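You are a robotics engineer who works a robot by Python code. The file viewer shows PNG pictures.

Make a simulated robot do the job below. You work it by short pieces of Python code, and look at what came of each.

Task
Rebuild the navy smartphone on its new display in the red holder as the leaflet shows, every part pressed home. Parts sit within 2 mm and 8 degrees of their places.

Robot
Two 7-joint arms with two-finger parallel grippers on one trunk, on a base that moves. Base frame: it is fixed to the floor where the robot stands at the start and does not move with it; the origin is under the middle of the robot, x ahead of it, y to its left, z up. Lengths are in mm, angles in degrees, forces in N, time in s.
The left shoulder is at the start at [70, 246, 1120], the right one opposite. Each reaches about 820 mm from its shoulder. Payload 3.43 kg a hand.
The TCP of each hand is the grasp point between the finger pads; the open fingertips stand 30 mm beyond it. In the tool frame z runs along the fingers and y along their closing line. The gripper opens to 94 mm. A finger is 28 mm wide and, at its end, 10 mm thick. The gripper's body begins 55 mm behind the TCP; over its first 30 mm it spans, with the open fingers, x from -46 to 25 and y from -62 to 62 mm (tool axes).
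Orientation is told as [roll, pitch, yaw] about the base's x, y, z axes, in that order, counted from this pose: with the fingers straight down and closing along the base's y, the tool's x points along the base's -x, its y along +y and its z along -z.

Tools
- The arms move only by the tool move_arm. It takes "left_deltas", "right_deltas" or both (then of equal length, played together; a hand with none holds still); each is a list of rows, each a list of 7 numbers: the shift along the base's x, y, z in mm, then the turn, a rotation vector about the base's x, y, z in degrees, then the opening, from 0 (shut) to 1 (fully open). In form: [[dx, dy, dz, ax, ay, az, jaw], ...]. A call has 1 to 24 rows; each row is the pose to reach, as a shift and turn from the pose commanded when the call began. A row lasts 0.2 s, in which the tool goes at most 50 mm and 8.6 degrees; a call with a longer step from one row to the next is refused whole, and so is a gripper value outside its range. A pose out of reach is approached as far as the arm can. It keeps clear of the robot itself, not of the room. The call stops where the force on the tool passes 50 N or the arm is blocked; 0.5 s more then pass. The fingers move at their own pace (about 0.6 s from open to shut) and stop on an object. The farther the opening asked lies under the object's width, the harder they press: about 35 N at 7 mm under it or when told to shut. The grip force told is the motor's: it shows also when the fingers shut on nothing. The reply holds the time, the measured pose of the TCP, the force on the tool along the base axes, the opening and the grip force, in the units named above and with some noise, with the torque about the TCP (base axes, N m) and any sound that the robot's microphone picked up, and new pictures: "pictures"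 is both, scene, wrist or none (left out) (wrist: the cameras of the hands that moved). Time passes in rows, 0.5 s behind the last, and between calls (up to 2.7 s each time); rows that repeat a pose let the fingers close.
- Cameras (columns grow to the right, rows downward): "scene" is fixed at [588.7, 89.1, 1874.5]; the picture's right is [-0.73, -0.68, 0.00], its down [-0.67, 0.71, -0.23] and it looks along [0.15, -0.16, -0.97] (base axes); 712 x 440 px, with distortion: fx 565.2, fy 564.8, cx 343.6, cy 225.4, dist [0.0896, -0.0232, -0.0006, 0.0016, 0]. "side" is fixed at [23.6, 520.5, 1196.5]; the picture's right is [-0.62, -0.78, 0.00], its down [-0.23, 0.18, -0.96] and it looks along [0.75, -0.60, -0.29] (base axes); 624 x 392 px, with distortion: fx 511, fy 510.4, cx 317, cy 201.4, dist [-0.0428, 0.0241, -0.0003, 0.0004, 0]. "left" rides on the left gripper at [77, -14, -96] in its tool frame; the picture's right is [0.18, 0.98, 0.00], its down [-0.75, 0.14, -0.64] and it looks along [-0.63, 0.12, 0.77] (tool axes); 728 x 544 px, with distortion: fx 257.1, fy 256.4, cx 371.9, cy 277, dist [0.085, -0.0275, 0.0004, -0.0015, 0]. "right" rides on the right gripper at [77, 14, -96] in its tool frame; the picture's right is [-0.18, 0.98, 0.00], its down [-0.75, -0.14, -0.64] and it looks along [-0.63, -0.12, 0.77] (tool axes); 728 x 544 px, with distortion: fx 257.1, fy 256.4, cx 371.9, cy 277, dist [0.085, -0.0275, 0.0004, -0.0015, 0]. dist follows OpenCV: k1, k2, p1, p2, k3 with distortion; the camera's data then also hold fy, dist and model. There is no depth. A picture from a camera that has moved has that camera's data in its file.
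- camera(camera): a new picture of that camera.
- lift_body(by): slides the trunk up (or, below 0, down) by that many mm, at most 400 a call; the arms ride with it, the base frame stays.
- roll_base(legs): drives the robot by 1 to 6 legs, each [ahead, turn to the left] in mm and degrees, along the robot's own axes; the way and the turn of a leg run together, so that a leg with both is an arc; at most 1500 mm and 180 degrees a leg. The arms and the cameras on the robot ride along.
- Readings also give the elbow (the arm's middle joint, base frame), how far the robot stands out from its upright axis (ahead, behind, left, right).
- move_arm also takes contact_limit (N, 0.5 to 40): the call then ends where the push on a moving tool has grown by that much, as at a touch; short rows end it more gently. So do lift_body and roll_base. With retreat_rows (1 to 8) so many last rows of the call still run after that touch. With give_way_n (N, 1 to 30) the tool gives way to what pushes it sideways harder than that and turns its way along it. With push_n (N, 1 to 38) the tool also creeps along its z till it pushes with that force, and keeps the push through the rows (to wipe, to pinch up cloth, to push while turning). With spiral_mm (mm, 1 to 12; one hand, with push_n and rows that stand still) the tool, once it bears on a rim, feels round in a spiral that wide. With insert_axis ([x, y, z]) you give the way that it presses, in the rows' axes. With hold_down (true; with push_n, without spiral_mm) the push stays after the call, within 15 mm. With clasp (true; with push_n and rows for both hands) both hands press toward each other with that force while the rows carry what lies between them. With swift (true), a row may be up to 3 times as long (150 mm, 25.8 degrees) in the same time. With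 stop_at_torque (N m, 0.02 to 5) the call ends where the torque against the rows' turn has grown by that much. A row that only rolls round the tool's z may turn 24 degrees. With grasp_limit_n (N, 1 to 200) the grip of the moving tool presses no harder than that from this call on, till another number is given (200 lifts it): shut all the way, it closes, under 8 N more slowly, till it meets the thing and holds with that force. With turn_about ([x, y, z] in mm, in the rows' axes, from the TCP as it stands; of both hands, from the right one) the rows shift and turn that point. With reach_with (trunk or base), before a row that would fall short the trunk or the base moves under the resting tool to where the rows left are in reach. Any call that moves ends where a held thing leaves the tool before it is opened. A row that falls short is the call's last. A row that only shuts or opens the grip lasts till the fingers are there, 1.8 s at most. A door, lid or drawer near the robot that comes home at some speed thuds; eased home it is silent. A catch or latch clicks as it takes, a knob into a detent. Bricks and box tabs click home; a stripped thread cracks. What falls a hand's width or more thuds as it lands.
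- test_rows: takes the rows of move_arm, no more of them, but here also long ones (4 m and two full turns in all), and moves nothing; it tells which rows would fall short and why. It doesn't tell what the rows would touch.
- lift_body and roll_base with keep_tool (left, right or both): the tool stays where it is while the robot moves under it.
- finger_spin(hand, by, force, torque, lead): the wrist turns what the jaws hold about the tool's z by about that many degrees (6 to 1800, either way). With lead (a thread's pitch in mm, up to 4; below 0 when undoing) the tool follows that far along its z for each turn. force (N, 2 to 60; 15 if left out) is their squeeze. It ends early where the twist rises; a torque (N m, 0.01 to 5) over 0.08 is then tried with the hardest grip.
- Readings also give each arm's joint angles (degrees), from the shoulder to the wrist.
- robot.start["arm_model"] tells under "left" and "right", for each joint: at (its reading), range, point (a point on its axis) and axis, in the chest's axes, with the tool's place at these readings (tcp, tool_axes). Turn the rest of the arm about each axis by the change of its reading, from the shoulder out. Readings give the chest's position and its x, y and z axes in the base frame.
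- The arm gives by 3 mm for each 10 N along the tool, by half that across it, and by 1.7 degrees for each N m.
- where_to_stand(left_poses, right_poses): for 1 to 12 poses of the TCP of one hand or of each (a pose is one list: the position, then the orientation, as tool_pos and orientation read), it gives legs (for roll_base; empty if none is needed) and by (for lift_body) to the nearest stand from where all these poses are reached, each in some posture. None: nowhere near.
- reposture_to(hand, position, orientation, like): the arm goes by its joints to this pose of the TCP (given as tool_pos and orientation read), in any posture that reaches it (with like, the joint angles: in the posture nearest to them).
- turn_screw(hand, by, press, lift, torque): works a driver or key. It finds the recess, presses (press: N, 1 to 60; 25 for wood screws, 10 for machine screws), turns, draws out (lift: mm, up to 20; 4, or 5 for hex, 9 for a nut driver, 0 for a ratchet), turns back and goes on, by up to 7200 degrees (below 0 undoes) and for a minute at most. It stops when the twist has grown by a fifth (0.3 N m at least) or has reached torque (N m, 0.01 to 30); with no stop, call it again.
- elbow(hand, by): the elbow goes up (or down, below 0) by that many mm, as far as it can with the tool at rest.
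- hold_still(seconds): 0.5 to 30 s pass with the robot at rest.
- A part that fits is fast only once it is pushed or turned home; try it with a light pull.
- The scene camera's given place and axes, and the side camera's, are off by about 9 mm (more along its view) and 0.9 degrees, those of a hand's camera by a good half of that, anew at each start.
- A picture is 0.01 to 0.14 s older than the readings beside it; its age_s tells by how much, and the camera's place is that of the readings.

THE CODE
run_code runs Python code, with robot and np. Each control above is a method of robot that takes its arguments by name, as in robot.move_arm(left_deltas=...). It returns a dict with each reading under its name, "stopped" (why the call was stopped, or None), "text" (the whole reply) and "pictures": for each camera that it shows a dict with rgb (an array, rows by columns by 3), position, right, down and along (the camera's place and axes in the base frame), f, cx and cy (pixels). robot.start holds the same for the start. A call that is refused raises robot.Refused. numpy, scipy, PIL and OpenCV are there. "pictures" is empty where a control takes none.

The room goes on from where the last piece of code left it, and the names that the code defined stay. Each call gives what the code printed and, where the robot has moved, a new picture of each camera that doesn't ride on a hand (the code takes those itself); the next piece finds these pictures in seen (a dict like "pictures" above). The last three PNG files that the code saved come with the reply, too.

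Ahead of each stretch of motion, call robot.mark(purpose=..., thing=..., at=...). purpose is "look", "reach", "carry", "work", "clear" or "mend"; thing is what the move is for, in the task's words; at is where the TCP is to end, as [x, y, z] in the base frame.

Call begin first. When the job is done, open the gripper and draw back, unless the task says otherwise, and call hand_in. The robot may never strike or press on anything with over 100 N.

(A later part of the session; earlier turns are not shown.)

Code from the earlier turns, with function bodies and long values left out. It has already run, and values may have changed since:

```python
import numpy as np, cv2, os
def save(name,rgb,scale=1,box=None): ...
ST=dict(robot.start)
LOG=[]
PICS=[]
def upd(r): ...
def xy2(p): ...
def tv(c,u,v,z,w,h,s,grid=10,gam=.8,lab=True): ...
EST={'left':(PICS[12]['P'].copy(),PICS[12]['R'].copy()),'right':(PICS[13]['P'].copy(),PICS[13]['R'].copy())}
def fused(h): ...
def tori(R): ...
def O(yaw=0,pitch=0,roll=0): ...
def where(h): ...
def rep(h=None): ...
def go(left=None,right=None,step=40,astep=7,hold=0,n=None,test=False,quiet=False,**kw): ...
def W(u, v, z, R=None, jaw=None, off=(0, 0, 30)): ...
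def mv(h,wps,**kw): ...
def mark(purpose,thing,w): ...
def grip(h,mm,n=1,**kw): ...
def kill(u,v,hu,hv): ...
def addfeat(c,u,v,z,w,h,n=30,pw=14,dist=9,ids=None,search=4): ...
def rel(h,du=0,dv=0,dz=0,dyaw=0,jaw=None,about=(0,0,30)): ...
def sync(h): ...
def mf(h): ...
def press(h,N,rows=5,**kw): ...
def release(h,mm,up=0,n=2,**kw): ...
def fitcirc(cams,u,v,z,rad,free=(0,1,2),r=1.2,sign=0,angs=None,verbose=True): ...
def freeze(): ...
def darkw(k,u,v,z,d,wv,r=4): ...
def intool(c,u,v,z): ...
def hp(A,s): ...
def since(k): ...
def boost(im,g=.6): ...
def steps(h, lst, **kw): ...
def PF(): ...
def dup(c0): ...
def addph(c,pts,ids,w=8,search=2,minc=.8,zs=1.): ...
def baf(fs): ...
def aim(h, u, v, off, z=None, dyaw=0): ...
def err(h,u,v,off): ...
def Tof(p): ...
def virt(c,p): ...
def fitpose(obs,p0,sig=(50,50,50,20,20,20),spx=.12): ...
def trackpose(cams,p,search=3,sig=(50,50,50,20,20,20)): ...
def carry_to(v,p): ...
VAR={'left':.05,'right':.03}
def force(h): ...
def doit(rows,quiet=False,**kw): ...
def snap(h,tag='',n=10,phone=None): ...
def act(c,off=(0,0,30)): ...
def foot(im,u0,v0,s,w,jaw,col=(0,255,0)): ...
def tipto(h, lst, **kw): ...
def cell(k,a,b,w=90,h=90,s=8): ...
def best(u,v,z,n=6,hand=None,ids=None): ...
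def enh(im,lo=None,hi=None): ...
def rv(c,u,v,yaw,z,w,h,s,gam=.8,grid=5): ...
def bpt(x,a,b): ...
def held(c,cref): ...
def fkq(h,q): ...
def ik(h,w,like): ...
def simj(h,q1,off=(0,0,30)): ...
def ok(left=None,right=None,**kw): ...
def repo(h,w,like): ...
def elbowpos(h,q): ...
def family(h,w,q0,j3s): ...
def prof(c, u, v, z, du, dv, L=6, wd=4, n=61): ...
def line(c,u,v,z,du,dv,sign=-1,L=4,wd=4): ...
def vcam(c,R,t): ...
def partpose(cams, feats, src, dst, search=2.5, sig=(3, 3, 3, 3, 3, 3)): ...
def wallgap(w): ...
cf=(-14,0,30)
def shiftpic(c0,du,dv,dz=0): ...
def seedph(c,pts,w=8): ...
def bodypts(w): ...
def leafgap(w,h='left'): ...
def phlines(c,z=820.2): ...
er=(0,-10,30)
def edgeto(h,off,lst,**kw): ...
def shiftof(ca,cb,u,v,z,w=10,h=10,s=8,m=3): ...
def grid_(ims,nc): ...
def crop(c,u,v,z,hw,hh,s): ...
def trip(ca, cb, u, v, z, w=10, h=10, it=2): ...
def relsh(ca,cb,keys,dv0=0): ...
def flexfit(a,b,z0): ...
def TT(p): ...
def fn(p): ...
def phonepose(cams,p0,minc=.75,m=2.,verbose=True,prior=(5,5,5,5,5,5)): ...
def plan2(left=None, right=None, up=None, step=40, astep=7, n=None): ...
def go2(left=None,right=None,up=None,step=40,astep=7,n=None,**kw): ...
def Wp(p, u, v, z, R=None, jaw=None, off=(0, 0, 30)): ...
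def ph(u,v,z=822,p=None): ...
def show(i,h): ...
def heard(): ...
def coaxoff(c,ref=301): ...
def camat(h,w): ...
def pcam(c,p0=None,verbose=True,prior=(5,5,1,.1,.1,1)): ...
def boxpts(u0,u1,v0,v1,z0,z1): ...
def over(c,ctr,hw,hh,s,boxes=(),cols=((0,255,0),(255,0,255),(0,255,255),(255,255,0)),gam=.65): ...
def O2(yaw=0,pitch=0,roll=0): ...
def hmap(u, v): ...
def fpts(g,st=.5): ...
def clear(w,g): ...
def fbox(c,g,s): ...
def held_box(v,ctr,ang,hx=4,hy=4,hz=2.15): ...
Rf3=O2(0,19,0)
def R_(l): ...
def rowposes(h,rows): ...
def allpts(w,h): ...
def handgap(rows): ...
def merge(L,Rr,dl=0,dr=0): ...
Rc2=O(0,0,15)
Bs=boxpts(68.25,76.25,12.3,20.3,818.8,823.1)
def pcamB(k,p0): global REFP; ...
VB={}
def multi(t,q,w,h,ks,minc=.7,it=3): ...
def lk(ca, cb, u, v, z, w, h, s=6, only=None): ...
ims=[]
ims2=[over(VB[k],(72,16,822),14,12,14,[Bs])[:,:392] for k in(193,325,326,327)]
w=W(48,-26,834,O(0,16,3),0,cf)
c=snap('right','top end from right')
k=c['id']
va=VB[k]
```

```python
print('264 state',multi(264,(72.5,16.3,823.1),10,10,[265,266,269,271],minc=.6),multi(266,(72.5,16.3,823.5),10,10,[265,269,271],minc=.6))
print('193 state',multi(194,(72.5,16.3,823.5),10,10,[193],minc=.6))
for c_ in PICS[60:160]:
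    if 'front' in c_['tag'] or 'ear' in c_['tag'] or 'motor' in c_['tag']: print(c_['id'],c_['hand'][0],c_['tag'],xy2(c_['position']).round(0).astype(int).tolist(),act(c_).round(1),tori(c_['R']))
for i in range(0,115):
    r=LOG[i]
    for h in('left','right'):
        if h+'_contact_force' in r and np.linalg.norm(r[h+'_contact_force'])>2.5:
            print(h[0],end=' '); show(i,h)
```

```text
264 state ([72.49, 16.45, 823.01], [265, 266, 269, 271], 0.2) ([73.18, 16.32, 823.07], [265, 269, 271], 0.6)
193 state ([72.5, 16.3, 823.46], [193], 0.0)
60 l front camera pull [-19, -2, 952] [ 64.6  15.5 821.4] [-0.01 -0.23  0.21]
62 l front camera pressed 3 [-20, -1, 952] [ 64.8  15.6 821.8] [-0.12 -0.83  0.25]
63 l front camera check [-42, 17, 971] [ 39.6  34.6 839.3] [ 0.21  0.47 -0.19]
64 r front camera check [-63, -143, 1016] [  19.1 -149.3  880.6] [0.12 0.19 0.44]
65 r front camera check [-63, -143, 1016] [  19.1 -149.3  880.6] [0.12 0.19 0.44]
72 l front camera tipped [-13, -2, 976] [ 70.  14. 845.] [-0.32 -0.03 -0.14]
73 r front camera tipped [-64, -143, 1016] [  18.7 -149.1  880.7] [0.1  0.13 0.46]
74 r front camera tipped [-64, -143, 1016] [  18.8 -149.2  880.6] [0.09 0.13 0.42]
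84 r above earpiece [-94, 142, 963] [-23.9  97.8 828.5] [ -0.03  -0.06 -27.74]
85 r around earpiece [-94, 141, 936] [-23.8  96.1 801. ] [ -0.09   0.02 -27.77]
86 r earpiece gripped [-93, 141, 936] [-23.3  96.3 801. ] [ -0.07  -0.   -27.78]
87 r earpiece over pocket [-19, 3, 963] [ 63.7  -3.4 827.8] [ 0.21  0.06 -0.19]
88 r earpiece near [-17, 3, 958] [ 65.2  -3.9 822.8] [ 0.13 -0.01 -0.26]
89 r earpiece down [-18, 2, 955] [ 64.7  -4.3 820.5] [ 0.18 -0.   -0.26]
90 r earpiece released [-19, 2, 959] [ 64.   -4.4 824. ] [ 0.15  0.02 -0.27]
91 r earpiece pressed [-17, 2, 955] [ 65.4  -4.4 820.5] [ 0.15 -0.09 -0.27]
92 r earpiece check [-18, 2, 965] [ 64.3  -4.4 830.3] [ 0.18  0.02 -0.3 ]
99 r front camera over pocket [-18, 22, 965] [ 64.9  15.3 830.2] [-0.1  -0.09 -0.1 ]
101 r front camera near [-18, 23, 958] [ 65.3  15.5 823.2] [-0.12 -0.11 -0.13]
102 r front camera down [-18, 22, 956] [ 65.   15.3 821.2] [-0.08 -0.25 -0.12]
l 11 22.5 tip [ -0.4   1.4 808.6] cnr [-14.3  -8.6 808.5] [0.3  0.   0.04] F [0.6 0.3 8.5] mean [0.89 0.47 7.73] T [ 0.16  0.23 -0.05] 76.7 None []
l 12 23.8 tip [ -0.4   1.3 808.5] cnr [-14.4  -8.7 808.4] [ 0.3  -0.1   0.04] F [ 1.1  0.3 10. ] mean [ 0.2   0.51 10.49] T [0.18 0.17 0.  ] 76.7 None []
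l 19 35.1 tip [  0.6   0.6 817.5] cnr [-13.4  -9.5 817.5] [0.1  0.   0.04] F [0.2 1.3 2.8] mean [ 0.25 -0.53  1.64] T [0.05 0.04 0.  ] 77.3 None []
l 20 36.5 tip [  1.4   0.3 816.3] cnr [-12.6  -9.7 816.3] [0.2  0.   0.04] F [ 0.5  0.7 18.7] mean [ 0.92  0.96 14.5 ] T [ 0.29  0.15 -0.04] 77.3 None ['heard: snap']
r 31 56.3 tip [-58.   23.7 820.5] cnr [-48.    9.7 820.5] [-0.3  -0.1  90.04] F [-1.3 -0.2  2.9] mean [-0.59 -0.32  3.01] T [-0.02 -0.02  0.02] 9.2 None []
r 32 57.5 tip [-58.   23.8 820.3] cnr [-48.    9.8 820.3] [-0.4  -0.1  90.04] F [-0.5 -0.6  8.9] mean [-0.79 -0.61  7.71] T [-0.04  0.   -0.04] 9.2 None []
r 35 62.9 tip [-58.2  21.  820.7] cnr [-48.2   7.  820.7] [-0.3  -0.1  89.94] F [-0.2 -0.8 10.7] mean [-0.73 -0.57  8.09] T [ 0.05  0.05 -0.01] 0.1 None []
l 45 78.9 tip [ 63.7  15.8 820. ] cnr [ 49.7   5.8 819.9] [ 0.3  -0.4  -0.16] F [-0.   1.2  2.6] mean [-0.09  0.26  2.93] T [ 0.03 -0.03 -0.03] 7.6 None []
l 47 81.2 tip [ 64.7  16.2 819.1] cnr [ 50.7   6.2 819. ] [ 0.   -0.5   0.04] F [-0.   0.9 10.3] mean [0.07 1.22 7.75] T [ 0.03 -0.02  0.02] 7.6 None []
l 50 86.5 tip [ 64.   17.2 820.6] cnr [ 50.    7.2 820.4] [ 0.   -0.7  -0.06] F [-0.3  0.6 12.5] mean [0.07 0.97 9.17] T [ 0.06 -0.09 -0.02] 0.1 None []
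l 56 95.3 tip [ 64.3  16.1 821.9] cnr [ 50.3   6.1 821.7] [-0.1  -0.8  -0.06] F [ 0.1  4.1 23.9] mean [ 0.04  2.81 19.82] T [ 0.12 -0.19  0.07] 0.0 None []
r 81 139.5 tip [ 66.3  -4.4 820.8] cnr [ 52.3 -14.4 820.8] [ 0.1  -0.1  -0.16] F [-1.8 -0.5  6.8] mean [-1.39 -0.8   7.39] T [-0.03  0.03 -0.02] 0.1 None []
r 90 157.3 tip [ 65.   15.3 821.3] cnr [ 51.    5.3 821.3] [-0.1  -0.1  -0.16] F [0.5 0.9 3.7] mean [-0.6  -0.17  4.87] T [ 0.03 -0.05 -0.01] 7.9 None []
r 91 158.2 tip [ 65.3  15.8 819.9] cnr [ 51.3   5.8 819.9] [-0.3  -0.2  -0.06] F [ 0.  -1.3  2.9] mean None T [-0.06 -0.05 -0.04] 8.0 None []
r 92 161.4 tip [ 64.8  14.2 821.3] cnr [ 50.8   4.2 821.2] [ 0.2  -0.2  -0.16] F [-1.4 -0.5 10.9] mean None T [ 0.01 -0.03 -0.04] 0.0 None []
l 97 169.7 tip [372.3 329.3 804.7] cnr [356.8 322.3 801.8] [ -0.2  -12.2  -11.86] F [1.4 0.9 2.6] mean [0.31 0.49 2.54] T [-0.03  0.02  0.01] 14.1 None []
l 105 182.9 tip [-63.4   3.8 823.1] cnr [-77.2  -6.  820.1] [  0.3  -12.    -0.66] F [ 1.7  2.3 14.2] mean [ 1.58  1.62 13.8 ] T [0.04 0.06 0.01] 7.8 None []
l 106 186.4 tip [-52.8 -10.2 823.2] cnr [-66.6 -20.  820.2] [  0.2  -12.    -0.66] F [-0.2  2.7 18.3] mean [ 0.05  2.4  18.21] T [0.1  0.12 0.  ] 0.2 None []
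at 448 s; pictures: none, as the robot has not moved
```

```python
Rf4=O2(0,24,0)
off=act(c,cf)-xy2(va['P']+va['R']@cf); print(off)
w=W(66.6+.5,13-.6,828,Rf4,0,cf); mark('mend','front camera',w)
go2(right=[W(63,8,832,O2(0,23,0),0,cf),w])
c=snap('right','behind front camera 2'); k=c['id']; VB[k],pa=pcamB(k,[.6,-.2,821.9,0,0,0]); va=VB[k]; vb,pb=pcam(c,pa)
print(act(c,cf),xy2(va['P']+va['R']@cf),xy2(vb['P']+vb['R']@cf))
```

```text
[ 0.33 -1.01  1.54]
right tip [ 54.4   12.43 833.68] ori [ 0.02 24.03 -0.01] | read tip [ 55.14  12.64 833.6 ] F [ 0.6 -0.1 -0.2] T [-0.    0.02  0.  ] open 0.1 grip 27.3 q [94, 0, 49, 69, -28, -89, 54] elb [-101, -118, 1221]
  t 448.9 stopped: None chest z 1220.1 ["right joints allow a turn about the tool's z of: [140.0, -270.0]"]
pic 331 right behind front camera 2 PHONE feat 3 med 0.12 d [-0.42 -0.31 -0.42] [ 0.01 -0.01  0.04] vs est [ 0.59 -0.2  -0.74]
   tip [ 54.88  12.33 832.99] ori [ 0.2  24.25 -0.04]
   cmd tip [ 54.67  12.35 833.31] ori [ 0.08 24.1  -0.02] g 0.52
phone [  0.89  -0.21 822.62   0.    -0.     0.  ] n 6 rms px 0.10 []
phone [  0.89  -0.25 822.41   0.02  -0.     0.11] n 12 rms px 0.69 [((-46, 6.3), np.float64(3.2)), ((-49.5, 15.5), np.float64(0.9))]
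[ 67.64  12.32 827.24] [ 66.75  12.53 826.62] [ 66.77  12.45 826.81]
at 449 s; pictures: scene, side
```

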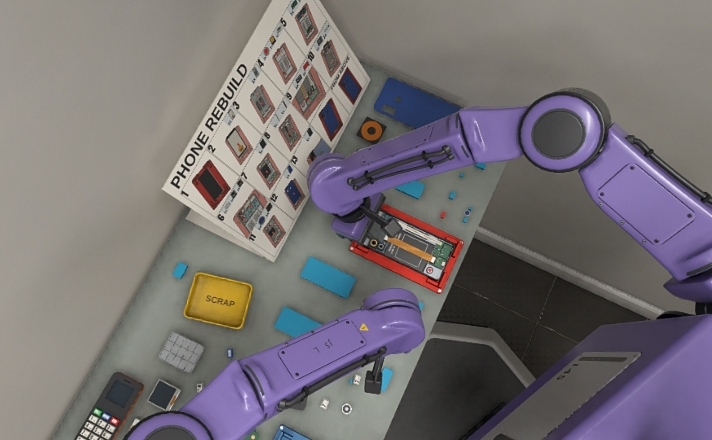

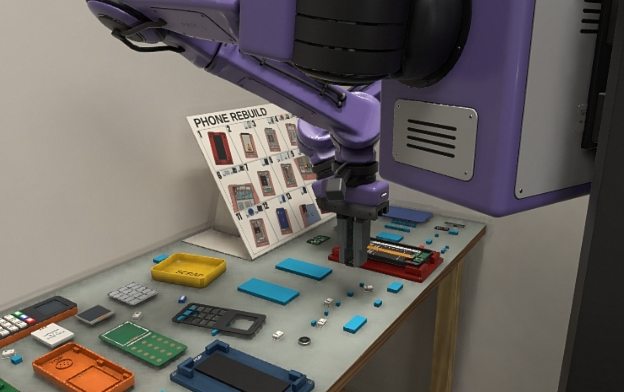

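```python
w=rel('right',2.1,.3,-3.3); mark('mend','front camera',w)
steps('right',[(-.35,.3,-1.5,0),(-.35,.3,-2.8,0),(-.35,.3,-3.3,0),(-.35,.3,-3.3,0),(.2,.3,-3.3,0),(.8,.3,-3.3,0),(1.4,.3,-3.3,0),(1.9,.3,-3.3,0),(2.15,.3,-3.3,0),(2.15,.3,-3.3,0)]); print(mf('right'))
c=snap('right','front camera nudged'); vb,pb=pcamB(c,pa); print(xy2(vb['P']+vb['R']@cf))
w=W(-7.5,-29.0,824,Rc2,0,er); mark('mend','coax cable',w)
go2(right=[W(30,-18,836,O(0,8,10),0,er),W(-6,-29,829,Rc2,0,er),w],up={'right':10})
c=snap('right','over coax middle 3'); k=c['id']; VB[k],pa=pcamB(k,[.6,-.2,821.9,0,0,0]); va=VB[k]
print(act(c,er),xy2(va['P']+va['R']@er),shiftof(VB[325],va,57,26,825.8,14,14),shiftof(VB[325],va,72.3,16.3,823.1,10,10))
save('a.png',np.hstack([tv(VB[j],70,18,823.1,24,28,16,grid=2,gam=.6) for j in(193,325,k)]))
```

```text
right tip [ 56.83  12.76 830.03] ori [ 0.08 24.12 -0.02] | read tip [ 57.12  14.58 830.29] F [ 0.1 -0.4  0.2] T [-0.03 -0.02 -0.01] open 0.1 grip 27.5 q [94, 0, 50, 68, -28, -90, 54] elb [-102, -120, 1215]
  t 450.9 stopped: None chest z 1217.3 ["right joints allow a turn about the tool's z of: [140.0, -270.0]"]
None
pic 332 right front camera nudged PHONE feat 3 med 0.11 d [-0.73 -0.88 -0.37] [ 0.   -0.01  0.06] vs est [-0.39  0.91 -0.36]
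   tip [ 56.37  13.69 829.7 ] ori [ 0.14 24.26  0.02]
   cmd tip [ 56.67  13.09 829.91] ori [ 0.1  24.16 -0.01] g 0.35
phone [  0.99  -0.17 822.79   0.    -0.01   0.02] n 5 rms px 0.09 []
[ 68.15  13.84 823.15]
right tip [ -7.38 -19.03 826.59] ori [15.01 -0.03  0.01] | read tip [ -6.82 -17.63 826.59] F [-0.3 -0.4  0.1] T [-0.02 -0.05  0.01] open 0.1 grip 27.1 q [102, 33, 46, 110, -65, -47, 49] elb [-204, -246, 1252]
  t 453.2 stopped: None chest z 1218.7 ["right joints allow a turn about the tool's z of: [220.0, -230.0]"]
pic 333 right over coax middle 3 PHONE feat 3 med 0.20 d [ 0.32 -0.7  -0.18] [-0.01 -0.01  0.13] vs est [ 0.86  0.73 -0.3 ]
   tip [ -6.44 -18.26 826.3 ] ori [15.11 -0.25  0.22]
   cmd tip [ -6.78 -18.53 826.39] ori [15.04 -0.1   0.07] g 0.67
phone [  0.42  -0.53 822.41   0.     0.    -0.12] n 4 rms px 0.15 []
[ -6.39 -27.91 823.69] [ -6.75 -27.4  823.28] [-0.06, 0.1, 0.98] [-0.39, 0.13, 0.95]
at 453 s; pictures: scene, side, a.png
```

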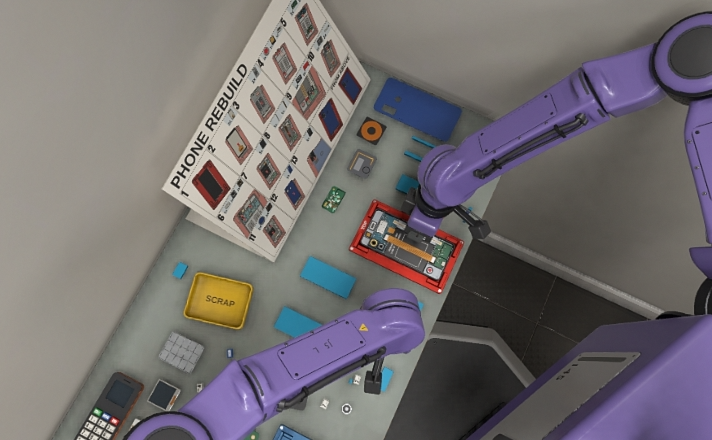

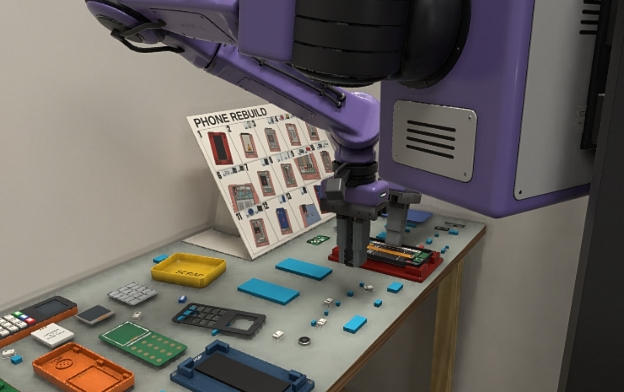

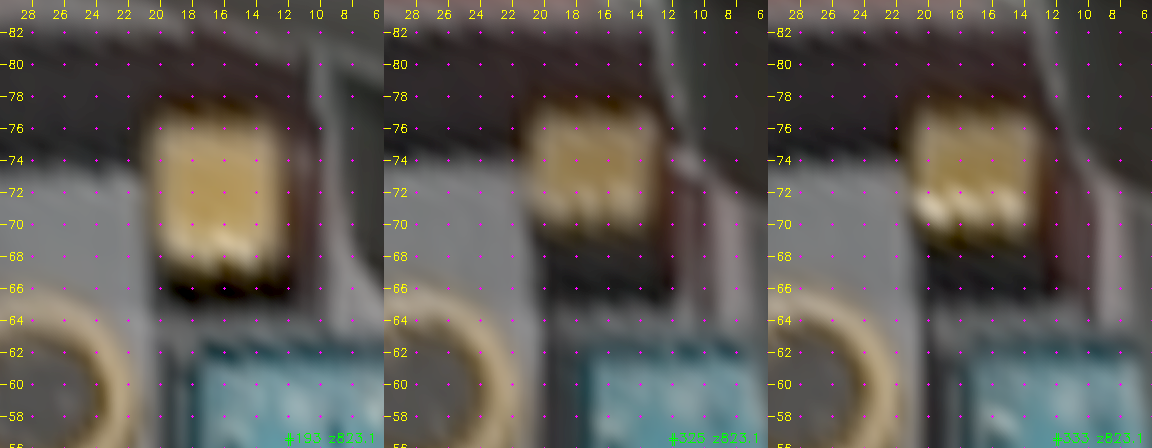

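```python
w=rel('right',-.7,-1.5,-4); mark('mend','coax cable',w)
steps('right',[(-.7,-1.5,-1,0),(-.7,-1.5,-2.2,0),(-.7,-1.5,-3.1,0),(-.7,-1.5,-3.6,0),(-.7,-1.5,-3.9,0),(-.7,-1.5,-3.9,0),(-.7,-1.5,-3.9,0)]); print(mf('right'),heard())
for j in range(4):
    if heard() or mf('right')[2]>3.5: break
    steps('right',[(0,0,-.4,0)]*3,quiet=True); print(where('right'),mf('right'),heard())
c=snap('right','coax pressed 6'); k=c['id']; VB[k],pa=pcamB(k,pa); va=VB[k]
print(xy2(va['P']+va['R']@er),[shiftof(VB[193],VB[j],-55,-28.4,822,9,8) for j in(333,k)])
```

```text
right tip [ -7.53 -20.07 822.49] ori [15.04 -0.1   0.07] | read tip [ -8.18 -20.52 823.27] F [-0.5  0.8  1.9] T [-0.01  0.03 -0.01] open 0.1 grip 27.6 q [101, 33, 45, 109, -65, -47, 49] elb [-205, -248, 1250]
  t 454.7 stopped: None chest z 1218.8 ["right joints allow a turn about the tool's z of: [220.0, -230.0]"]
[-0.11  0.49  1.26] []
tip [ -7.57 -20.05 822.11] ori [15.04 -0.1   0.07] [-0.47  0.29  2.44] ['heard: snap']
pic 334 right coax pressed 6 PHONE feat 4 med 0.17 d [ 0.22 -0.48 -0.63] [-0.01 -0.02  0.12] vs est [-0.11 -0.43  0.39]
   tip [ -7.64 -20.42 822.51] ori [15.15 -0.2   0.18]
   cmd tip [ -7.57 -20.08 822.04] ori [15.04 -0.1   0.07] g 0.11
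phone [  0.52  -0.41 822.16   0.     0.01  -0.03] n 4 rms px 0.11 []
[ -8.1  -29.67 819.73] [[-0.11, 0.01, 0.98], [-0.12, 0.24, 0.99]]
at 455 s; pictures: scene, side
```

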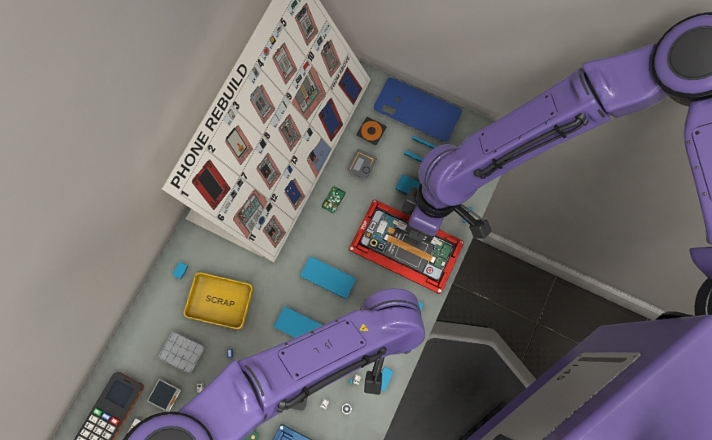

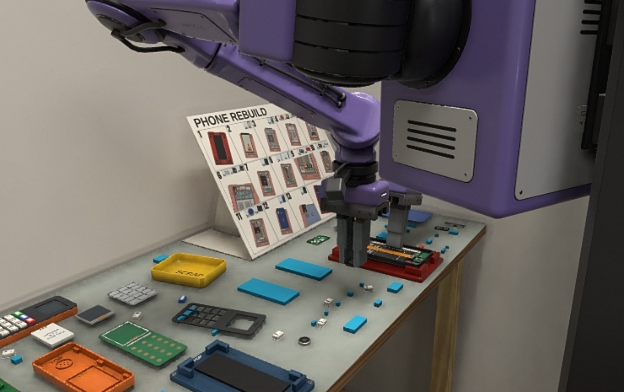

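```python
print(ST['trunk travel left (down, up)'],ST['chest position'])
def lift(by):
    z0=ST['chest position'][2]; r=upd(robot.lift_body(by=by)); dz=ST['chest position'][2]-z0
    for h in EST: EST[h]=(EST[h][0]+[0,0,by],EST[h][1]); VAR[h]+=.2
    print('trunk moved',round(dz,1)); rep(); return r
w=rel('right',0,0,8); mark('clear','coax cable',w)
lift(8)
c=snap('right','coax let go 2'); k=c['id']; VB[k],pa=pcamB(k,pa); va=VB[k]
print(xy2(va['P']+va['R']@er),[shiftof(VB[193],VB[j],-55,-28.4,822,9,8) for j in(333,334,k)])
```

```text
[-799.0, 41.0] [258.9, -17.1, 1218.9]
trunk moved 5.4
left tip [-20.42 165.72 872.08] ori [  0.06   0.04 -89.98] | read tip [-20.44 167.27 872.47] F [-0.5 -0.2  0.9] T [0.   0.01 0.01] open 14.7 grip 3.9 q [101, 27, 56, 129, -81, -72, 58] elb [133, 416, 1260]
right tip [ -7.57 -20.08 830.04] ori [15.04 -0.1   0.07] | read tip [ -7.15 -20.04 830.2 ] F [-0.9  0.7  0.5] T [-0.02 -0.    0.01] open 0.1 grip 27.8 q [101, 34, 46, 109, -66, -47, 49] elb [-204, -251, 1250]
  t 456.2 stopped: None chest z 1224.3 ['heard: pop, pop']
pic 335 right coax let go 2 PHONE feat 4 med 0.18 d [-0.54 -0.58 -0.67] [-0.01 -0.02  0.12] vs est [-0.43 -0.67 -0.62]
   tip [ -7.93 -20.72 829.43] ori [15.1  -0.26  0.15]
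   cmd tip [ -7.85 -20.55 829.6 ] ori [15.06 -0.15  0.1 ] g 0.71
phone [  0.37  -0.64 822.62   0.     0.01  -0.11] n 4 rms px 0.20 []
[ -8.21 -29.75 826.2 ] [[-0.11, 0.01, 0.98], [-0.12, 0.24, 0.99], [-0.05, 0.24, 0.99]]
at 456 s; pictures: scene, side
```

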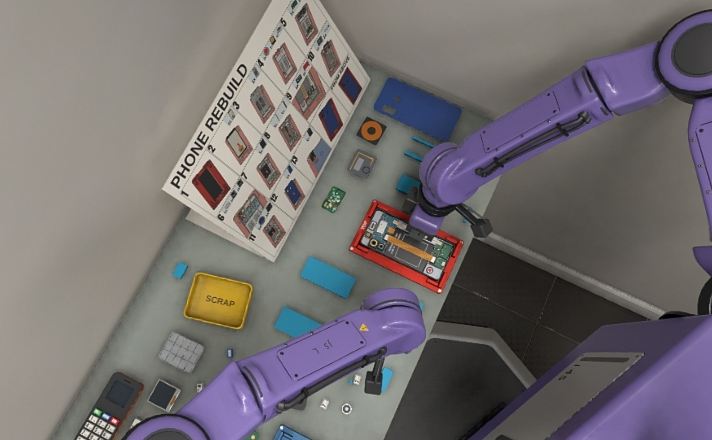

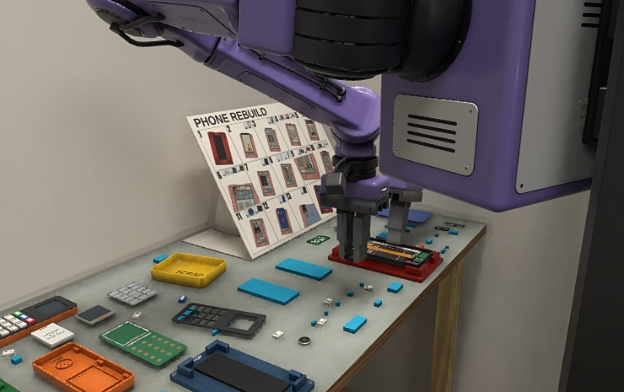

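```python
F4=dict(silver=(42,26,825.6,10,10),gold=(57,26,825.8,14,14),sf=(57,-28,821.5,11,11),cxF=(39,-28.5,822,9,8),cxN=(-55,-28.4,822,9,8),sub=(-65,-24,820.4,10,6),ear=(72.5,-4,823,16,9),ribe=(14,-23.8,821,4,6),ribx=(32.5,-21,820.5,6,6))
for k in(218,219,221,223,225,227,229,231,233,235,237):
    try: VB[k]=pcamB(k,[0,0,822.2,0,0,0])[0]
    except Exception as e: print(k,'ERR')
for k in(218,219,221,223,225,227,229,231,233,235,237,239,251,264,324,329,330,331):
    if k not in VB: continue
    s={n:shiftof(VB[258] if n not in('cxN','sub') else VB[249],VB[k],*q,m=1.6) for n,q in F4.items()}
    print(k,PICS[k]['tag'][:16].ljust(16),' '.join(n+(' %5.2f,%5.2f'%tuple(v[:2]) if v[2]>.8 else '      -     ')+'|' for n,v in s.items()))
print([ (n,shiftof(VB[334],VB[335],*q,m=1.6)) for n,q in dict(silver=(42,26,825.6,10,10),gold=(57,26,825.8,14,14),flexF=(41,8,823.7,8,9),flexN=(-56,6,823.7,16,9),sub=(-65,-24,820.4,10,6),usb=(-75,5,822.7,10,8)).items()])
print([ (n,shiftof(VB[333],VB[335],*q,m=1.6)) for n,q in dict(silver=(42,26,825.6,10,10),gold=(57,26,825.8,14,14),flexF=(41,8,823.7,8,9),flexN=(-56,6,823.7,16,9),sub=(-65,-24,820.4,10,6),usb=(-75,5,822.7,10,8)).items()])
save('a.png',grid_([tv(VB[k],30,0,821.5,84,110,5,grid=10) for k in (218,223,227,231,237,258) if k in VB],3))
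```

```text
phone [  0.57  -0.36 823.03  -0.     0.     0.33] n 6 rms px 0.19 []
phone [ -0.73  -1.09 822.31  -0.     0.    -0.03] n 6 rms px 0.21 []
phone [ -0.7   -1.19 822.38  -0.     0.     0.03] n 6 rms px 0.18 []
phone [ -0.67  -1.3  822.48  -0.     0.    -0.  ] n 6 rms px 0.19 []
phone [  0.9   -0.79 822.77   0.     0.    -0.17] n 6 rms px 0.19 []
phone [  0.04  -0.49 822.58   0.     0.    -0.32] n 6 rms px 0.18 []
phone [ -0.01  -0.43 822.4    0.     0.    -0.36] n 6 rms px 0.20 []
phone [ -0.57  -0.86 822.44   0.     0.    -0.23] n 6 rms px 0.21 []
phone [ -0.59  -0.73 822.28   0.     0.    -0.23] n 6 rms px 0.21 []
phone [ -0.53  -0.85 822.37   0.     0.    -0.23] n 6 rms px 0.21 []
phone [ -0.02  -0.39 822.45   0.     0.    -0.24] n 6 rms px 0.18 []
218 over can         silver -0.10,-0.57| gold      -     | sf      -     | cxF -0.12,-0.35| cxN  1.44,-0.46| sub      -     | ear      -     | ribe  0.18, 0.04| ribx -0.27, 0.18|
219 can pressed      silver -0.11,-0.75| gold      -     | sf      -     | cxF -0.28,-0.41| cxN      -     | sub      -     | ear      -     | ribe  0.24, 0.01| ribx -0.50, 0.01|
221 can slid         silver -0.15, 0.53| gold      -     | sf      -     | cxF -0.13, 0.13| cxN  1.60, 0.10| sub      -     | ear      -     | ribe  0.27, 0.23| ribx -0.32, 0.35|
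223 can pressed 2    silver -0.14,-0.08| gold      -     | sf      -     | cxF -0.14,-0.09| cxN      -     | sub      -     | ear      -     | ribe  0.20, 0.17| ribx -0.45, 0.16|
225 over can 2       silver  0.09, 0.10| gold      -     | sf      -     | cxF -0.22,-0.41| cxN  0.06, 0.14| sub      -     | ear      -     | ribe  0.08, 0.14| ribx -0.42, 0.14|
227 stack table      silver  0.07, 0.09| gold      -     | sf      -     | cxF -0.23,-0.41| cxN  0.04, 0.12| sub      -     | ear      -     | ribe  0.09, 0.13| ribx -0.43, 0.13|
229 can touch        silver  0.05, 0.10| gold      -     | sf      -     | cxF -0.07,-0.44| cxN      -     | sub      -     | ear      -     | ribe  0.26, 0.02| ribx -0.38, 0.11|
231 can pulled       silver  0.03, 0.06| gold      -     | sf      -     | cxF -0.10,-0.43| cxN      -     | sub      -     | ear      -     | ribe  0.22, 0.02| ribx -0.40, 0.06|
233 board pressed 3  silver  0.06, 0.09| gold      -     | sf      -     | cxF -0.09,-0.45| cxN      -     | sub      -     | ear      -     | ribe  0.15, 0.02| ribx -0.44, 0.06|
235 board pressed 4  silver  0.07, 0.07| gold      -     | sf      -     | cxF -0.08,-0.44| cxN      -     | sub      -     | ear      -     | ribe  0.24, 0.01| ribx -0.47, 0.07|
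237 board pulled lef silver  0.03, 0.08| gold      -     | sf      -     | cxF -0.08,-0.42| cxN      -     | sub      -     | ear      -     | ribe  0.08, 0.07| ribx -0.42, 0.07|
239 over flex again  silver  0.43,-0.11| gold      -     | sf      -     | cxF  0.38,-0.22| cxN  0.03,-0.03| sub -0.01,-0.07| ear      -     | ribe      -     | ribx      -     |
251 over front camer silver  0.05, 0.04| gold  0.03,-0.11| sf  0.10, 0.02| cxF  0.03, 0.07| cxN      -     | sub      -     | ear      -     | ribe  0.23, 0.06| ribx  0.04, 0.02|
264 front camera in  silver  0.04, 0.10| gold  0.07, 0.15| sf  0.18, 0.03| cxF  0.02,-0.09| cxN      -     | sub      -     | ear      -     | ribe  0.34, 0.07| ribx  0.03,-0.06|
324 front camera low silver -0.04, 0.01| gold      -     | sf  0.10, 0.15| cxF -0.59,-0.19| cxN      -     | sub      -     | ear      -     | ribe  0.29, 0.03| ribx -0.04,-0.02|
329 behind tilted fr silver  0.01, 0.07| gold      -     | sf  0.03, 0.11| cxF -0.59, 0.15| cxN -0.52,-0.15| sub -0.47, 0.05| ear      -     | ribe  0.16, 0.14| ribx -0.14,-0.02|
330 top end from rig silver  0.09, 0.12| gold      -     | sf      -     | cxF      -     | cxN -0.51,-0.09| sub -0.46, 0.11| ear      -     | ribe  0.34, 0.14| ribx      -     |
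331 behind front cam silver -0.02, 0.12| gold      -     | sf  0.24, 0.19| cxF -0.57, 0.15| cxN -0.52,-0.14| sub -0.51,-0.01| ear      -     | ribe  0.32, 0.13| ribx  0.13, 0.04|
[('silver', [-0.0, -0.03, 0.97]), ('gold', [-0.19, 0.11, 0.97]), ('flexF', [-0.1, 0.09, 0.9]), ('flexN', [0.07, -0.08, 0.99]), ('sub', [0.11, 0.01, 0.98]), ('usb', [0.07, 0.09, 0.99])]
[('silver', [-0.13, -0.06, 0.98]), ('gold', [-0.23, 0.01, 0.97]), ('flexF', [-0.13, -0.29, 0.91]), ('flexN', [-0.01, -0.07, 0.99]), ('sub', [0.04, 0.06, 0.97]), ('usb', [0.05, 0.12, 0.99])]
at 456 s; pictures: a.png
```

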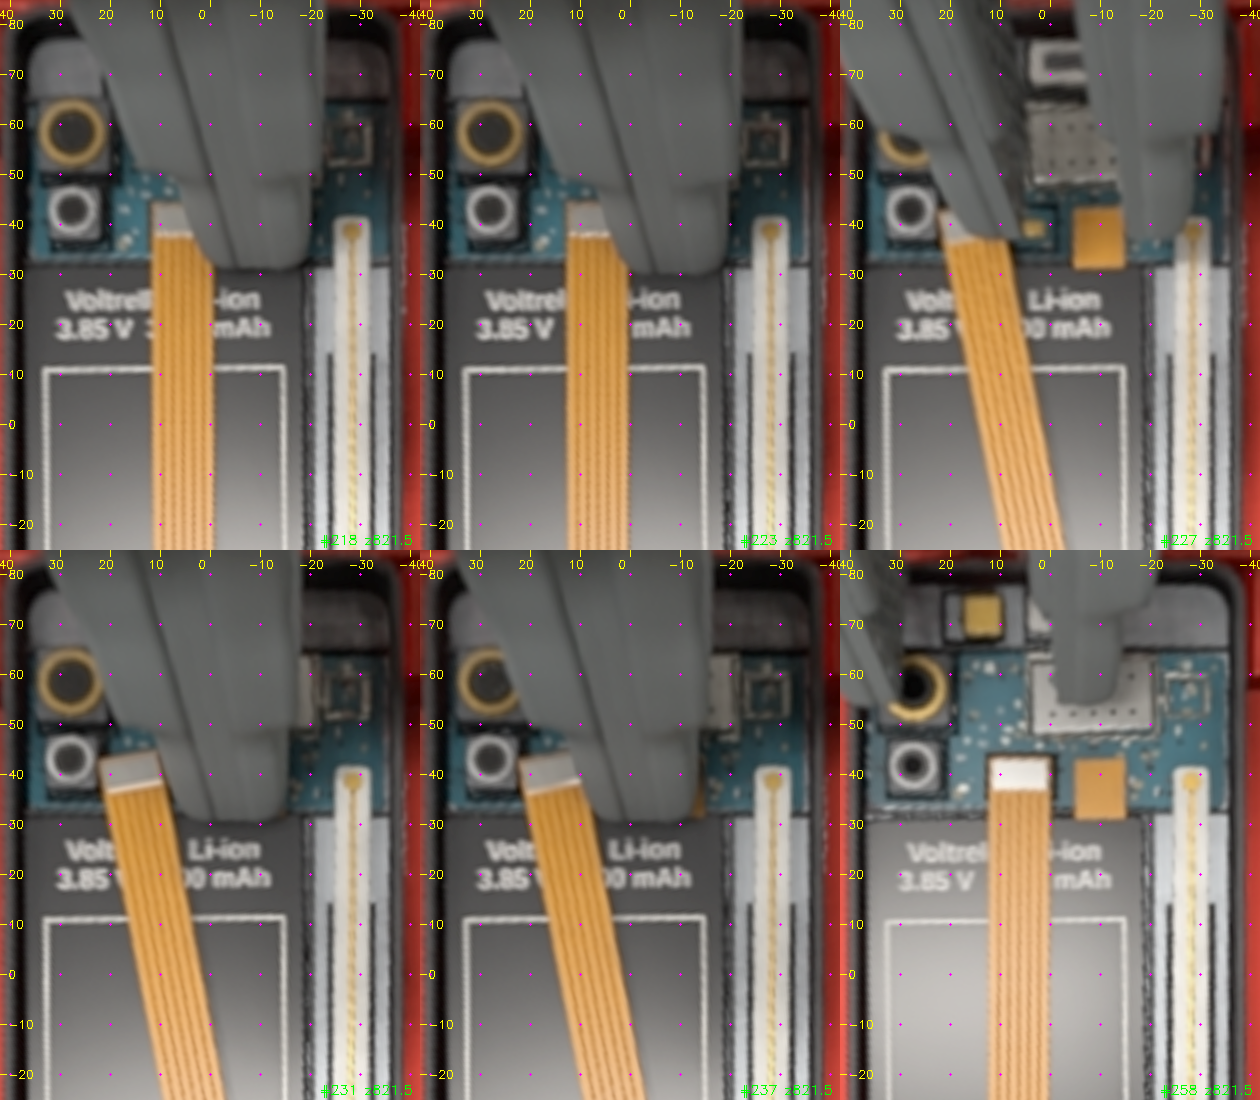

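```python
c=snap('right','coax let go 2 b',n=24); k=c['id']; VB[k],pa=pcamB(k,pa)
F5=dict(text=(22,24,823.1,14,13),b1=(11.6,32,823.1,7,7),bcorner=(31,34,823.1,6,6),silver=(42,26,825.7,10,10),gold=(57,26,825.8,15,15),comp=(60,12,820.8,9,8),comp1=(38,17,820.8,5,9),rimTL=(78,33,826.6,12,10),flexF=(41,9,823.7,7,10),fc=(72.3,16.3,823.1,10,10))
for j in(192,311,325,326,327,333,334,335,k):
    s={n:np.array(shiftof(VB[193 if n not in('flexF','fc') else 325],VB[j],*q,m=1.6)) for n,q in F5.items()}
    print(j,' '.join(n+(' %5.2f,%5.2f'%tuple(v[:2]) if v[2]>.8 else '      -     ')+'|' for n,v in s.items()))
```

```text
pic 336 right coax let go 2 b PHONE feat 4 med 0.18 d [-0.54 -0.58 -0.68] [-0.01 -0.02  0.12] vs est [-0.12 -0.19 -0.18]
   tip [ -7.93 -20.72 829.43] ori [15.1  -0.26  0.15]
   cmd tip [ -7.89 -20.62 829.53] ori [15.07 -0.18  0.11] g 0.42
phone [  0.37  -0.63 822.61   0.     0.02  -0.12] n 4 rms px 0.20 []
192 text  0.12, 0.09| b1 -0.04,-0.05| bcorner  0.20, 0.64| silver  0.09, 0.06| gold  0.06, 0.17| comp      -     | comp1  0.10, 0.02| rimTL      -     | flexF      -     | fc      -     |
311 text  0.02, 0.02| b1 -0.03,-0.05| bcorner  0.22,-0.05| silver  0.23, 0.06| gold  0.15,-0.11| comp  0.31, 0.07| comp1  0.15, 0.24| rimTL      -     | flexF      -     | fc      -     |
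325 text  0.13, 0.04| b1 -0.03,-0.04| bcorner  0.23, 0.15| silver  0.26, 0.09| gold  0.42, 0.02| comp  0.23, 0.18| comp1  0.21, 0.16| rimTL -0.66, 0.71| flexF  0.05, 0.05| fc  0.03, 0.03|
326 text  0.09, 0.06| b1 -0.04, 0.07| bcorner  0.20, 0.01| silver  0.16, 0.13| gold  0.39,-0.10| comp  0.24, 0.07| comp1  0.07, 0.17| rimTL -0.75, 0.92| flexF -0.05,-0.13| fc -0.41,-0.21|
327 text  0.12, 0.05| b1  0.06,-0.06| bcorner  0.25, 0.11| silver  0.20, 0.12| gold  0.28, 0.08| comp  0.27, 0.06| comp1  0.11, 0.36| rimTL -0.62, 0.72| flexF -0.15, 0.22| fc -0.46, 0.10|
333 text  0.12, 0.13| b1  0.01,-0.07| bcorner  0.33, 0.19| silver  0.30, 0.21| gold  0.39, 0.11| comp  0.33, 0.18| comp1  0.19, 0.40| rimTL -0.68, 0.97| flexF -0.05, 0.26| fc -0.35, 0.16|
334 text  0.02, 0.02| b1 -0.03, 0.03| bcorner -0.00, 0.00| silver  0.16, 0.17| gold  0.32, 0.01| comp  0.27, 0.15| comp1  0.15, 0.24| rimTL -0.80, 0.80| flexF -0.04,-0.08| fc -0.53,-0.18|
335 text  0.10, 0.09| b1  0.07,-0.13| bcorner  0.26, 0.10| silver  0.10, 0.12| gold  0.10, 0.09| comp  0.24, 0.13| comp1  0.06, 0.07| rimTL -0.60, 0.83| flexF -0.24, 0.03| fc -0.47, 0.00|
336 text  0.11, 0.09| b1  0.08,-0.12| bcorner  0.26, 0.10| silver  0.11, 0.12| gold  0.11, 0.09| comp  0.25, 0.14| comp1  0.07, 0.07| rimTL -0.60, 0.85| flexF -0.23, 0.03| fc -0.46,-0.00|
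at 456 s; pictures: none, as the robot has not moved
```

```python
for i in list(range(102,108))+list(range(112,118))+list(range(125,129))+list(range(132,136))+list(range(141,145)): show(i,'left')
print()
for i in range(149,154): show(i,'right')
print(LOG[-1]['text'])
```

```text
102 178.1 tip [-63.    4.9 844.4] cnr [-76.7  -5.  841.5] [  0.5  -11.8   -0.26] F [ 0.1 -0.   0.3] mean None T [ 0.    0.   -0.01] 7.8 None []
103 179.4 tip [-63.4   3.  832.4] cnr [-77.2  -6.8 829.4] [  0.   -12.1   -0.66] F [-1.1 -0.4 -0.2] mean None T [0.   0.   0.03] 7.8 None []
104 181.6 tip [-63.4   3.8 823.6] cnr [-77.3  -6.1 820.6] [  0.   -12.1   -0.76] F [-0.4 -0.7  0.7] mean None T [-0.    0.02  0.02] 7.8 stopped in row 7 (left hand): the force on the tool changed by as much as was asked; the commanded pose now lies on the row's line, as far along as the tool got []
105 182.9 tip [-63.4   3.8 823.1] cnr [-77.2  -6.  820.1] [  0.3  -12.    -0.66] F [ 1.7  2.3 14.2] mean [ 1.58  1.62 13.8 ] T [0.04 0.06 0.01] 7.8 None []
106 186.4 tip [-52.8 -10.2 823.2] cnr [-66.6 -20.  820.2] [  0.2  -12.    -0.66] F [-0.2  2.7 18.3] mean [ 0.05  2.4  18.21] T [0.1  0.12 0.  ] 0.2 None []
107 187.6 tip [-51.5  -9.9 837.6] cnr [-65.3 -19.7 834.6] [  0.2  -12.    -0.66] F [ 0.9 -0.3 -0.3] mean None T [ 0.01 -0.01  0.01] 9.8 None []
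112 198.2 tip [ 50.6  -9.6 825.9] cnr [ 40.6   4.3 825.8] [  0.2   -0.1  -89.86] F [-0.1 -0.3 -0.1] mean None T [-0.01 -0.02  0.01] 30.5 None []
113 199.2 tip [ 51.1  -9.  822. ] cnr [ 41.1   5.  821.9] [  0.2   -0.1  -89.86] F [-1.  -0.4 -0.6] mean None T [-0.02 -0.02  0.  ] 30.5 None []
114 200.2 tip [ 49.5  -9.4 819.8] cnr [ 39.5   4.6 819.7] [  0.2   -0.1  -89.86] F [ 0.5 -0.1  0.7] mean [-0.06  0.14  0.7 ] T [ 0.01 -0.01  0.  ] 34.5 None []
115 202.9 tip [ 46.7  -2.  820.3] cnr [ 36.6  12.  820.3] [  0.    -0.1  -89.76] F [-4.   2.2 17. ] mean [-3.91  2.49 17.31] T [0.15 0.09 0.01] 0.0 None ['heard: snap']
116 204.3 tip [ 49.3  -2.5 847.8] cnr [ 39.2  11.5 847.8] [  0.1    0.1  -89.76] F [0.7 0.2 0. ] mean None T [ 0.   -0.03  0.  ] 23.9 None []
117 208.0 tip [372.7 382.9 830.1] cnr [357.3 381.5 822.6] [  0.4  -32.2  -34.86] F [ 0.5 -0.5 -0.1] mean None T [-0.01  0.03  0.02] 23.9 None []
125 223.0 tip [ 56.4 -17.1 828. ] cnr [ 46.4  -4.8 821.5] [ -0.1  -28.1  -89.76] F [0.8 0.2 0.8] mean [-0.08 -0.19  0.32] T [-0.    0.02 -0.01] 16.1 None []
126 224.8 tip [ 56.5  -8.7 825.4] cnr [ 46.6   5.4 825.4] [  0.     0.   -90.36] F [-0.1  0.6 -0.8] mean None T [ 0.01 -0.   -0.02] 0.0 None []
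127 225.9 tip [ 56.4  -8.3 820.8] cnr [ 46.5   5.8 820.8] [  0.1    0.1  -90.46] F [0.2 1.5 5.3] mean [0.05 1.78 4.98] T [0.02 0.04 0.03] 0.0 None ['heard: snap']
128 227.0 tip [ 58.4  -8.6 846.5] cnr [ 48.4   5.4 846.5] [  0.1    0.   -89.96] F [ 0.4 -0.1  0.5] mean None T [ 0.02  0.   -0.02] 18.3 None []
132 237.6 tip [ 42.6  20.8 830.5] cnr [ 32.5  34.8 830.5] [  0.     0.1  -89.96] F [-0.1 -0.4 -0.4] mean None T [-0.04  0.    0.02] 9.1 None []
133 239.2 tip [ 41.6  20.1 821.7] cnr [ 31.6  34.  821.7] [  0.     0.1  -89.96] F [ 0.1 -0.3  2.3] mean None T [ 0.   -0.03 -0.02] 9.1 None []
134 240.4 tip [ 41.3  19.8 820.6] cnr [ 31.2  33.7 820.6] [  0.2    0.1  -89.66] F [ 1.3 -1.1  5.7] mean [0.98 0.44 5.22] T [-0.02 -0.03  0.01] 9.1 None ['heard: snap']
135 242.2 tip [ 43.   20.5 838.4] cnr [ 32.9  34.4 838.4] [  0.2    0.1  -89.66] F [-0.1 -0.6  0.6] mean None T [0.02 0.   0.01] 15.8 None []
141 252.4 tip [ 57.2  36.  827.4] cnr [ 47.2  49.7 829.7] [  0.     9.5  -89.76] F [-0.4  0.2  0.3] mean None T [ 0.01  0.02 -0.03] 13.3 None []
142 253.1 tip [ 57.3  35.9 827.4] cnr [ 47.2  49.7 829.8] [  0.     9.6  -89.76] F [0.2 0.2 0.1] mean [0.22 0.25 0.64] T [ 0.    0.   -0.02] 16.7 None []
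143 255.0 tip [ 58.2  40.1 828.1] cnr [ 48.2  53.9 830.4] [  0.1    9.5  -89.86] F [ 1.7 -0.7  5.4] mean [ 0.79 -0.1   4.73] T [-0.08 -0.03  0.03] 0.0 None ['heard: snap']
144 256.2 tip [ 57.6  41.  850.1] cnr [ 47.6  54.7 852.4] [  0.1    9.6  -89.86] F [0.2 0.3 0.3] mean None T [-0.01 -0.01 -0.01] 15.7 None []

149 266.8 tip [ -6.7   8.3 823.4] cnr [-20.8  -1.6 822.6] [ 4.1  -0.2  -0.26] F [ 0.4 -1.1  0.9] mean None T [0.03 0.01 0.01] 55.0 stopped in row 7 (right hand): the force on the tool changed by as much as was asked; the commanded pose now lies on the row's line, as far along as the tool got []
150 267.7 tip [ -7.1   7.8 823.4] cnr [-21.1  -2.1 822.6] [ 4.2  -0.2  -0.26] F [-0.4  0.7  0.4] mean [-0.06 -0.02  0.79] T [-0.01  0.01  0.02] 59.1 None []
151 269.3 tip [ -6.2   7.3 829.5] cnr [-20.2  -2.7 829.6] [-0.1   0.2   0.24] F [ 0.6  0.2 -0.3] mean None T [-0.02  0.01  0.01] 24.3 None []
152 270.5 tip [ -5.6   8.1 822.2] cnr [-19.5  -2.  822.2] [-0.2   0.    0.14] F [-1.8 -0.4 11. ] mean [-0.85 -0.35  9.48] T [-0.02 -0.02  0.04] 0.4 None ['heard: snap']
153 271.6 tip [ -5.3   6.9 850.5] cnr [-19.3  -3.2 850.5] [-0.1   0.    0.14] F [ 0.5 -0.4  0.5] mean None T [ 0.05  0.   -0.02] 16.4 None []
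time_s: 456.2
left_tool_pos: [573.6, 4.1, 902.2]
left_orientation: [0.2, 0.1, -72.1]
left_contact_force: [-0.4, -0.3, 0.9]
left_ft_torque: [0.0, 0.01, 0.01]
left_opening: 14.7
left_grip_force: 3.9
left_joint angles: [101.1, 26.8, 55.5, 128.7, -81.2, -72.0, 57.7]
left_elbow: [642.8, 289.5, 1259.5]
right_tool_pos: [646.2, -176.2, 858.8]
right_orientation: [15.1, -0.3, 18.0]
right_contact_force: [-1.1, 0.4, 0.5]
right_ft_torque: [-0.02, -0.01, 0.01]
right_opening: 0.1
right_grip_force: 27.8
right_joint angles: [101.4, 33.5, 45.6, 109.3, -65.5, -47.4, 48.8]
right_elbow: [527.3, -449.0, 1250.5]
trunk travel left (down, up): [-807.0, 33.0]
robot x, y, heading: [258.5, -19.3, -7.9]
stands out: [482.0, 272.0, 428.0, 465.0]
chest position: [259.2, -16.9, 1224.3]
chest axes: [[0.9905, -0.1376, 0.0002], [0.1376, 0.9905, 0.0], [-0.0002, 0.0, 1.0]]
heard: pop, pop
at 456 s; pictures: none, as the robot has not moved
```

```python
e=xy2(VB[k]['P']+VB[k]['R']@er); d=np.array([-7.8,-29.2,819.05])-e; print(d)
w=rel('right',*d); mark('mend','coax cable',w)
steps('right',[(d[0],d[1],d[2]+z_,0) for z_ in(5,3,1.6,.8,.3,0,0,0)]); print(mf('right'),heard())
for j in range(4):
    if heard() or mf('right')[2]>3.5: break
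    steps('right',[(0,0,-.4,0)]*3,quiet=True); print(where('right'),mf('right'),heard())
c=snap('right','coax pressed 7'); k=c['id']; VB[k],pa=pcamB(k,pa); va=VB[k]
print(xy2(va['P']+va['R']@er),[shiftof(VB[193],VB[j],-55,-28.4,822,9,8) for j in(336,k)])
def cmpB(j):
    s={n:np.array(shiftof(VB[193 if n not in('flexF','fc','flexN') else 325],VB[j],*q,m=1.6)) for n,q in F5.items()}
    print(j,' '.join(n+(' %5.2f,%5.2f'%tuple(v[:2]) if v[2]>.8 else '      -     ')+'|' for n,v in s.items()))
F5.update(flexN=(-56,6,823.7,16,9),sub=(-65,-24,820.4,10,6),usb=(-75,5,822.7,10,8)); F5.pop('rimTL'); F5.pop('bcorner')
for j in(334,336,k): cmpB(j)
```

```text
[ 0.4   0.56 -7.16]
right tip [ -7.49 -20.02 822.42] ori [15.09 -0.18  0.1 ] | read tip [ -7.58 -19.34 823.31] F [-0.3 -1.   1.1] T [-0.01 -0.02 -0.01] open 0.1 grip 27.4 q [100, 33, 45, 109, -66, -47, 49] elb [-205, -247, 1248]
  t 457.8 stopped: None chest z 1224.3 ["right joints allow a turn about the tool's z of: [220.0, -230.0]"]
[-0.08  0.3   1.55] []
tip [ -7.48 -20.   822.1 ] ori [15.09 -0.19  0.1 ] [0.05 0.21 1.13] []
tip [ -7.46 -19.97 821.69] ori [15.09 -0.19  0.1 ] [0.02 0.14 2.68] ['heard: snap']
pic 337 right coax pressed 7 PHONE feat 5 med 0.20 d [ 0.1  -0.34 -0.54] [-0.01 -0.02  0.14] vs est [ 0.26 -0.02  0.72]
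   tip [ -7.2  -19.97 822.42] ori [15.14 -0.21  0.19]
   cmd tip [ -7.44 -19.96 821.62] ori [15.1  -0.19  0.1 ] g 0.08
phone [  0.53  -0.37 822.12   0.     0.02   0.02] n 4 rms px 0.08 []
[ -7.7  -29.25 819.67] [[-0.04, 0.23, 0.99], [-0.17, 0.24, 0.98]]
334 text  0.02, 0.02| b1 -0.03, 0.03| silver  0.16, 0.17| gold  0.32, 0.01| comp  0.27, 0.15| comp1  0.15, 0.24| flexF -0.04,-0.08| fc -0.53,-0.18| flexN  0.00,-0.05| sub  0.20, 0.47| usb  0.11, 0.42|
336 text  0.11, 0.09| b1  0.08,-0.12| silver  0.11, 0.12| gold  0.11, 0.09| comp  0.25, 0.14| comp1  0.07, 0.07| flexF -0.23, 0.03| fc -0.46,-0.00| flexN  0.04,-0.17| sub  0.26, 0.45| usb  0.15, 0.44|
337 text  0.10, 0.06| b1 -0.01, 0.01| silver  0.19, 0.10| gold  0.38,-0.05| comp  0.35, 0.00| comp1  0.11, 0.15| flexF -0.13,-0.28| fc -0.62,-0.25| flexN -0.06,-0.30| sub  0.17, 0.50| usb  0.13, 0.50|
at 459 s; pictures: scene, side
```

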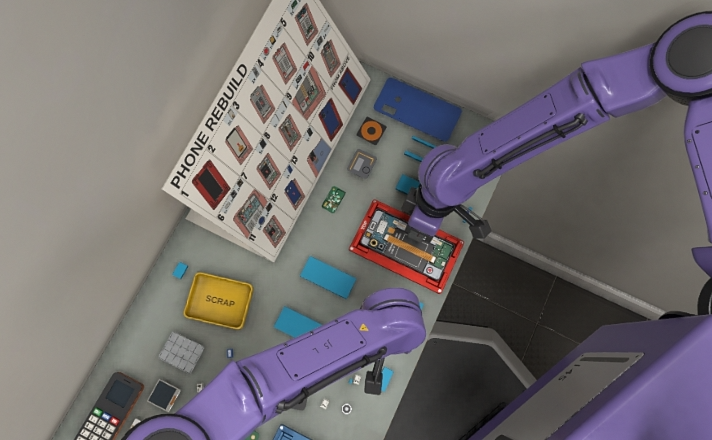

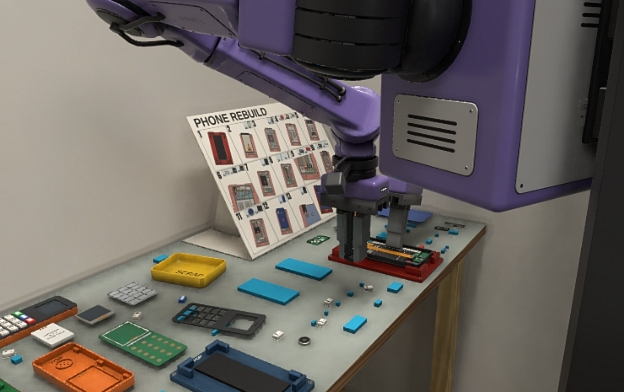

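```python
w=rel('right',0,0,2.4); mark('clear','coax cable',w)
for j in range(7):
    steps('right',[(0,0,.35,0)]*3,quiet=True); print(j,where('right'),mf('right'),heard())
    if heard(): break
c=snap('right','coax eased'); k=c['id']; VB[k],pa=pcamB(k,pa); va=VB[k]
print(xy2(va['P']+va['R']@er),[shiftof(VB[193],VB[j],-55,-28.4,822,9,8) for j in(337,k)]); cmpB(k)
```

```text
0 tip [ -7.43 -19.94 821.97] ori [15.1  -0.19  0.1 ] [-0.34 -0.16  2.95] []
1 tip [ -7.42 -19.93 822.31] ori [15.1  -0.19  0.1 ] [0.16 0.2  2.42] []
2 tip [ -7.41 -19.9  822.71] ori [15.11 -0.19  0.09] [ 0.24 -0.03  1.3 ] []
3 tip [ -7.37 -19.9  823.1 ] ori [15.11 -0.2   0.08] [ 0.33 -0.27  1.3 ] []
4 tip [ -7.37 -19.83 823.48] ori [15.12 -0.2   0.08] [ 0.05 -0.12  0.13] []
5 tip [ -7.36 -19.76 823.86] ori [15.13 -0.2   0.08] [-0.08  0.11  0.13] []
6 tip [ -7.35 -19.69 824.22] ori [15.14 -0.21  0.08] [ 0.1  -0.01  0.04] []
pic 338 right coax eased PHONE feat 4 med 0.25 d [ 0.01 -0.87 -1.  ] [-0.01 -0.03  0.11] vs est [ 0.16 -0.05 -0.86]
   tip [ -7.21 -19.73 823.36] ori [15.16 -0.21  0.22]
   cmd tip [ -7.3  -19.71 823.91] ori [15.14 -0.21  0.12] g 0.36
phone [  0.47  -0.45 822.31   0.     0.02   0.08] n 4 rms px 0.10 []
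[ -7.67 -28.92 820.42] [[-0.17, 0.24, 0.98], [-0.07, 0.23, 0.98]]
338 text  0.08, 0.03| b1 -0.07, 0.03| silver  0.09,-0.13| gold  0.24,-0.26| comp  0.20,-0.25| comp1 -0.02, 0.18| flexF -0.01,-0.23| fc -1.52,-0.39| flexN  0.05,-0.26| sub  0.25, 0.53| usb  0.17, 0.51|
at 465 s; pictures: scene, side
```

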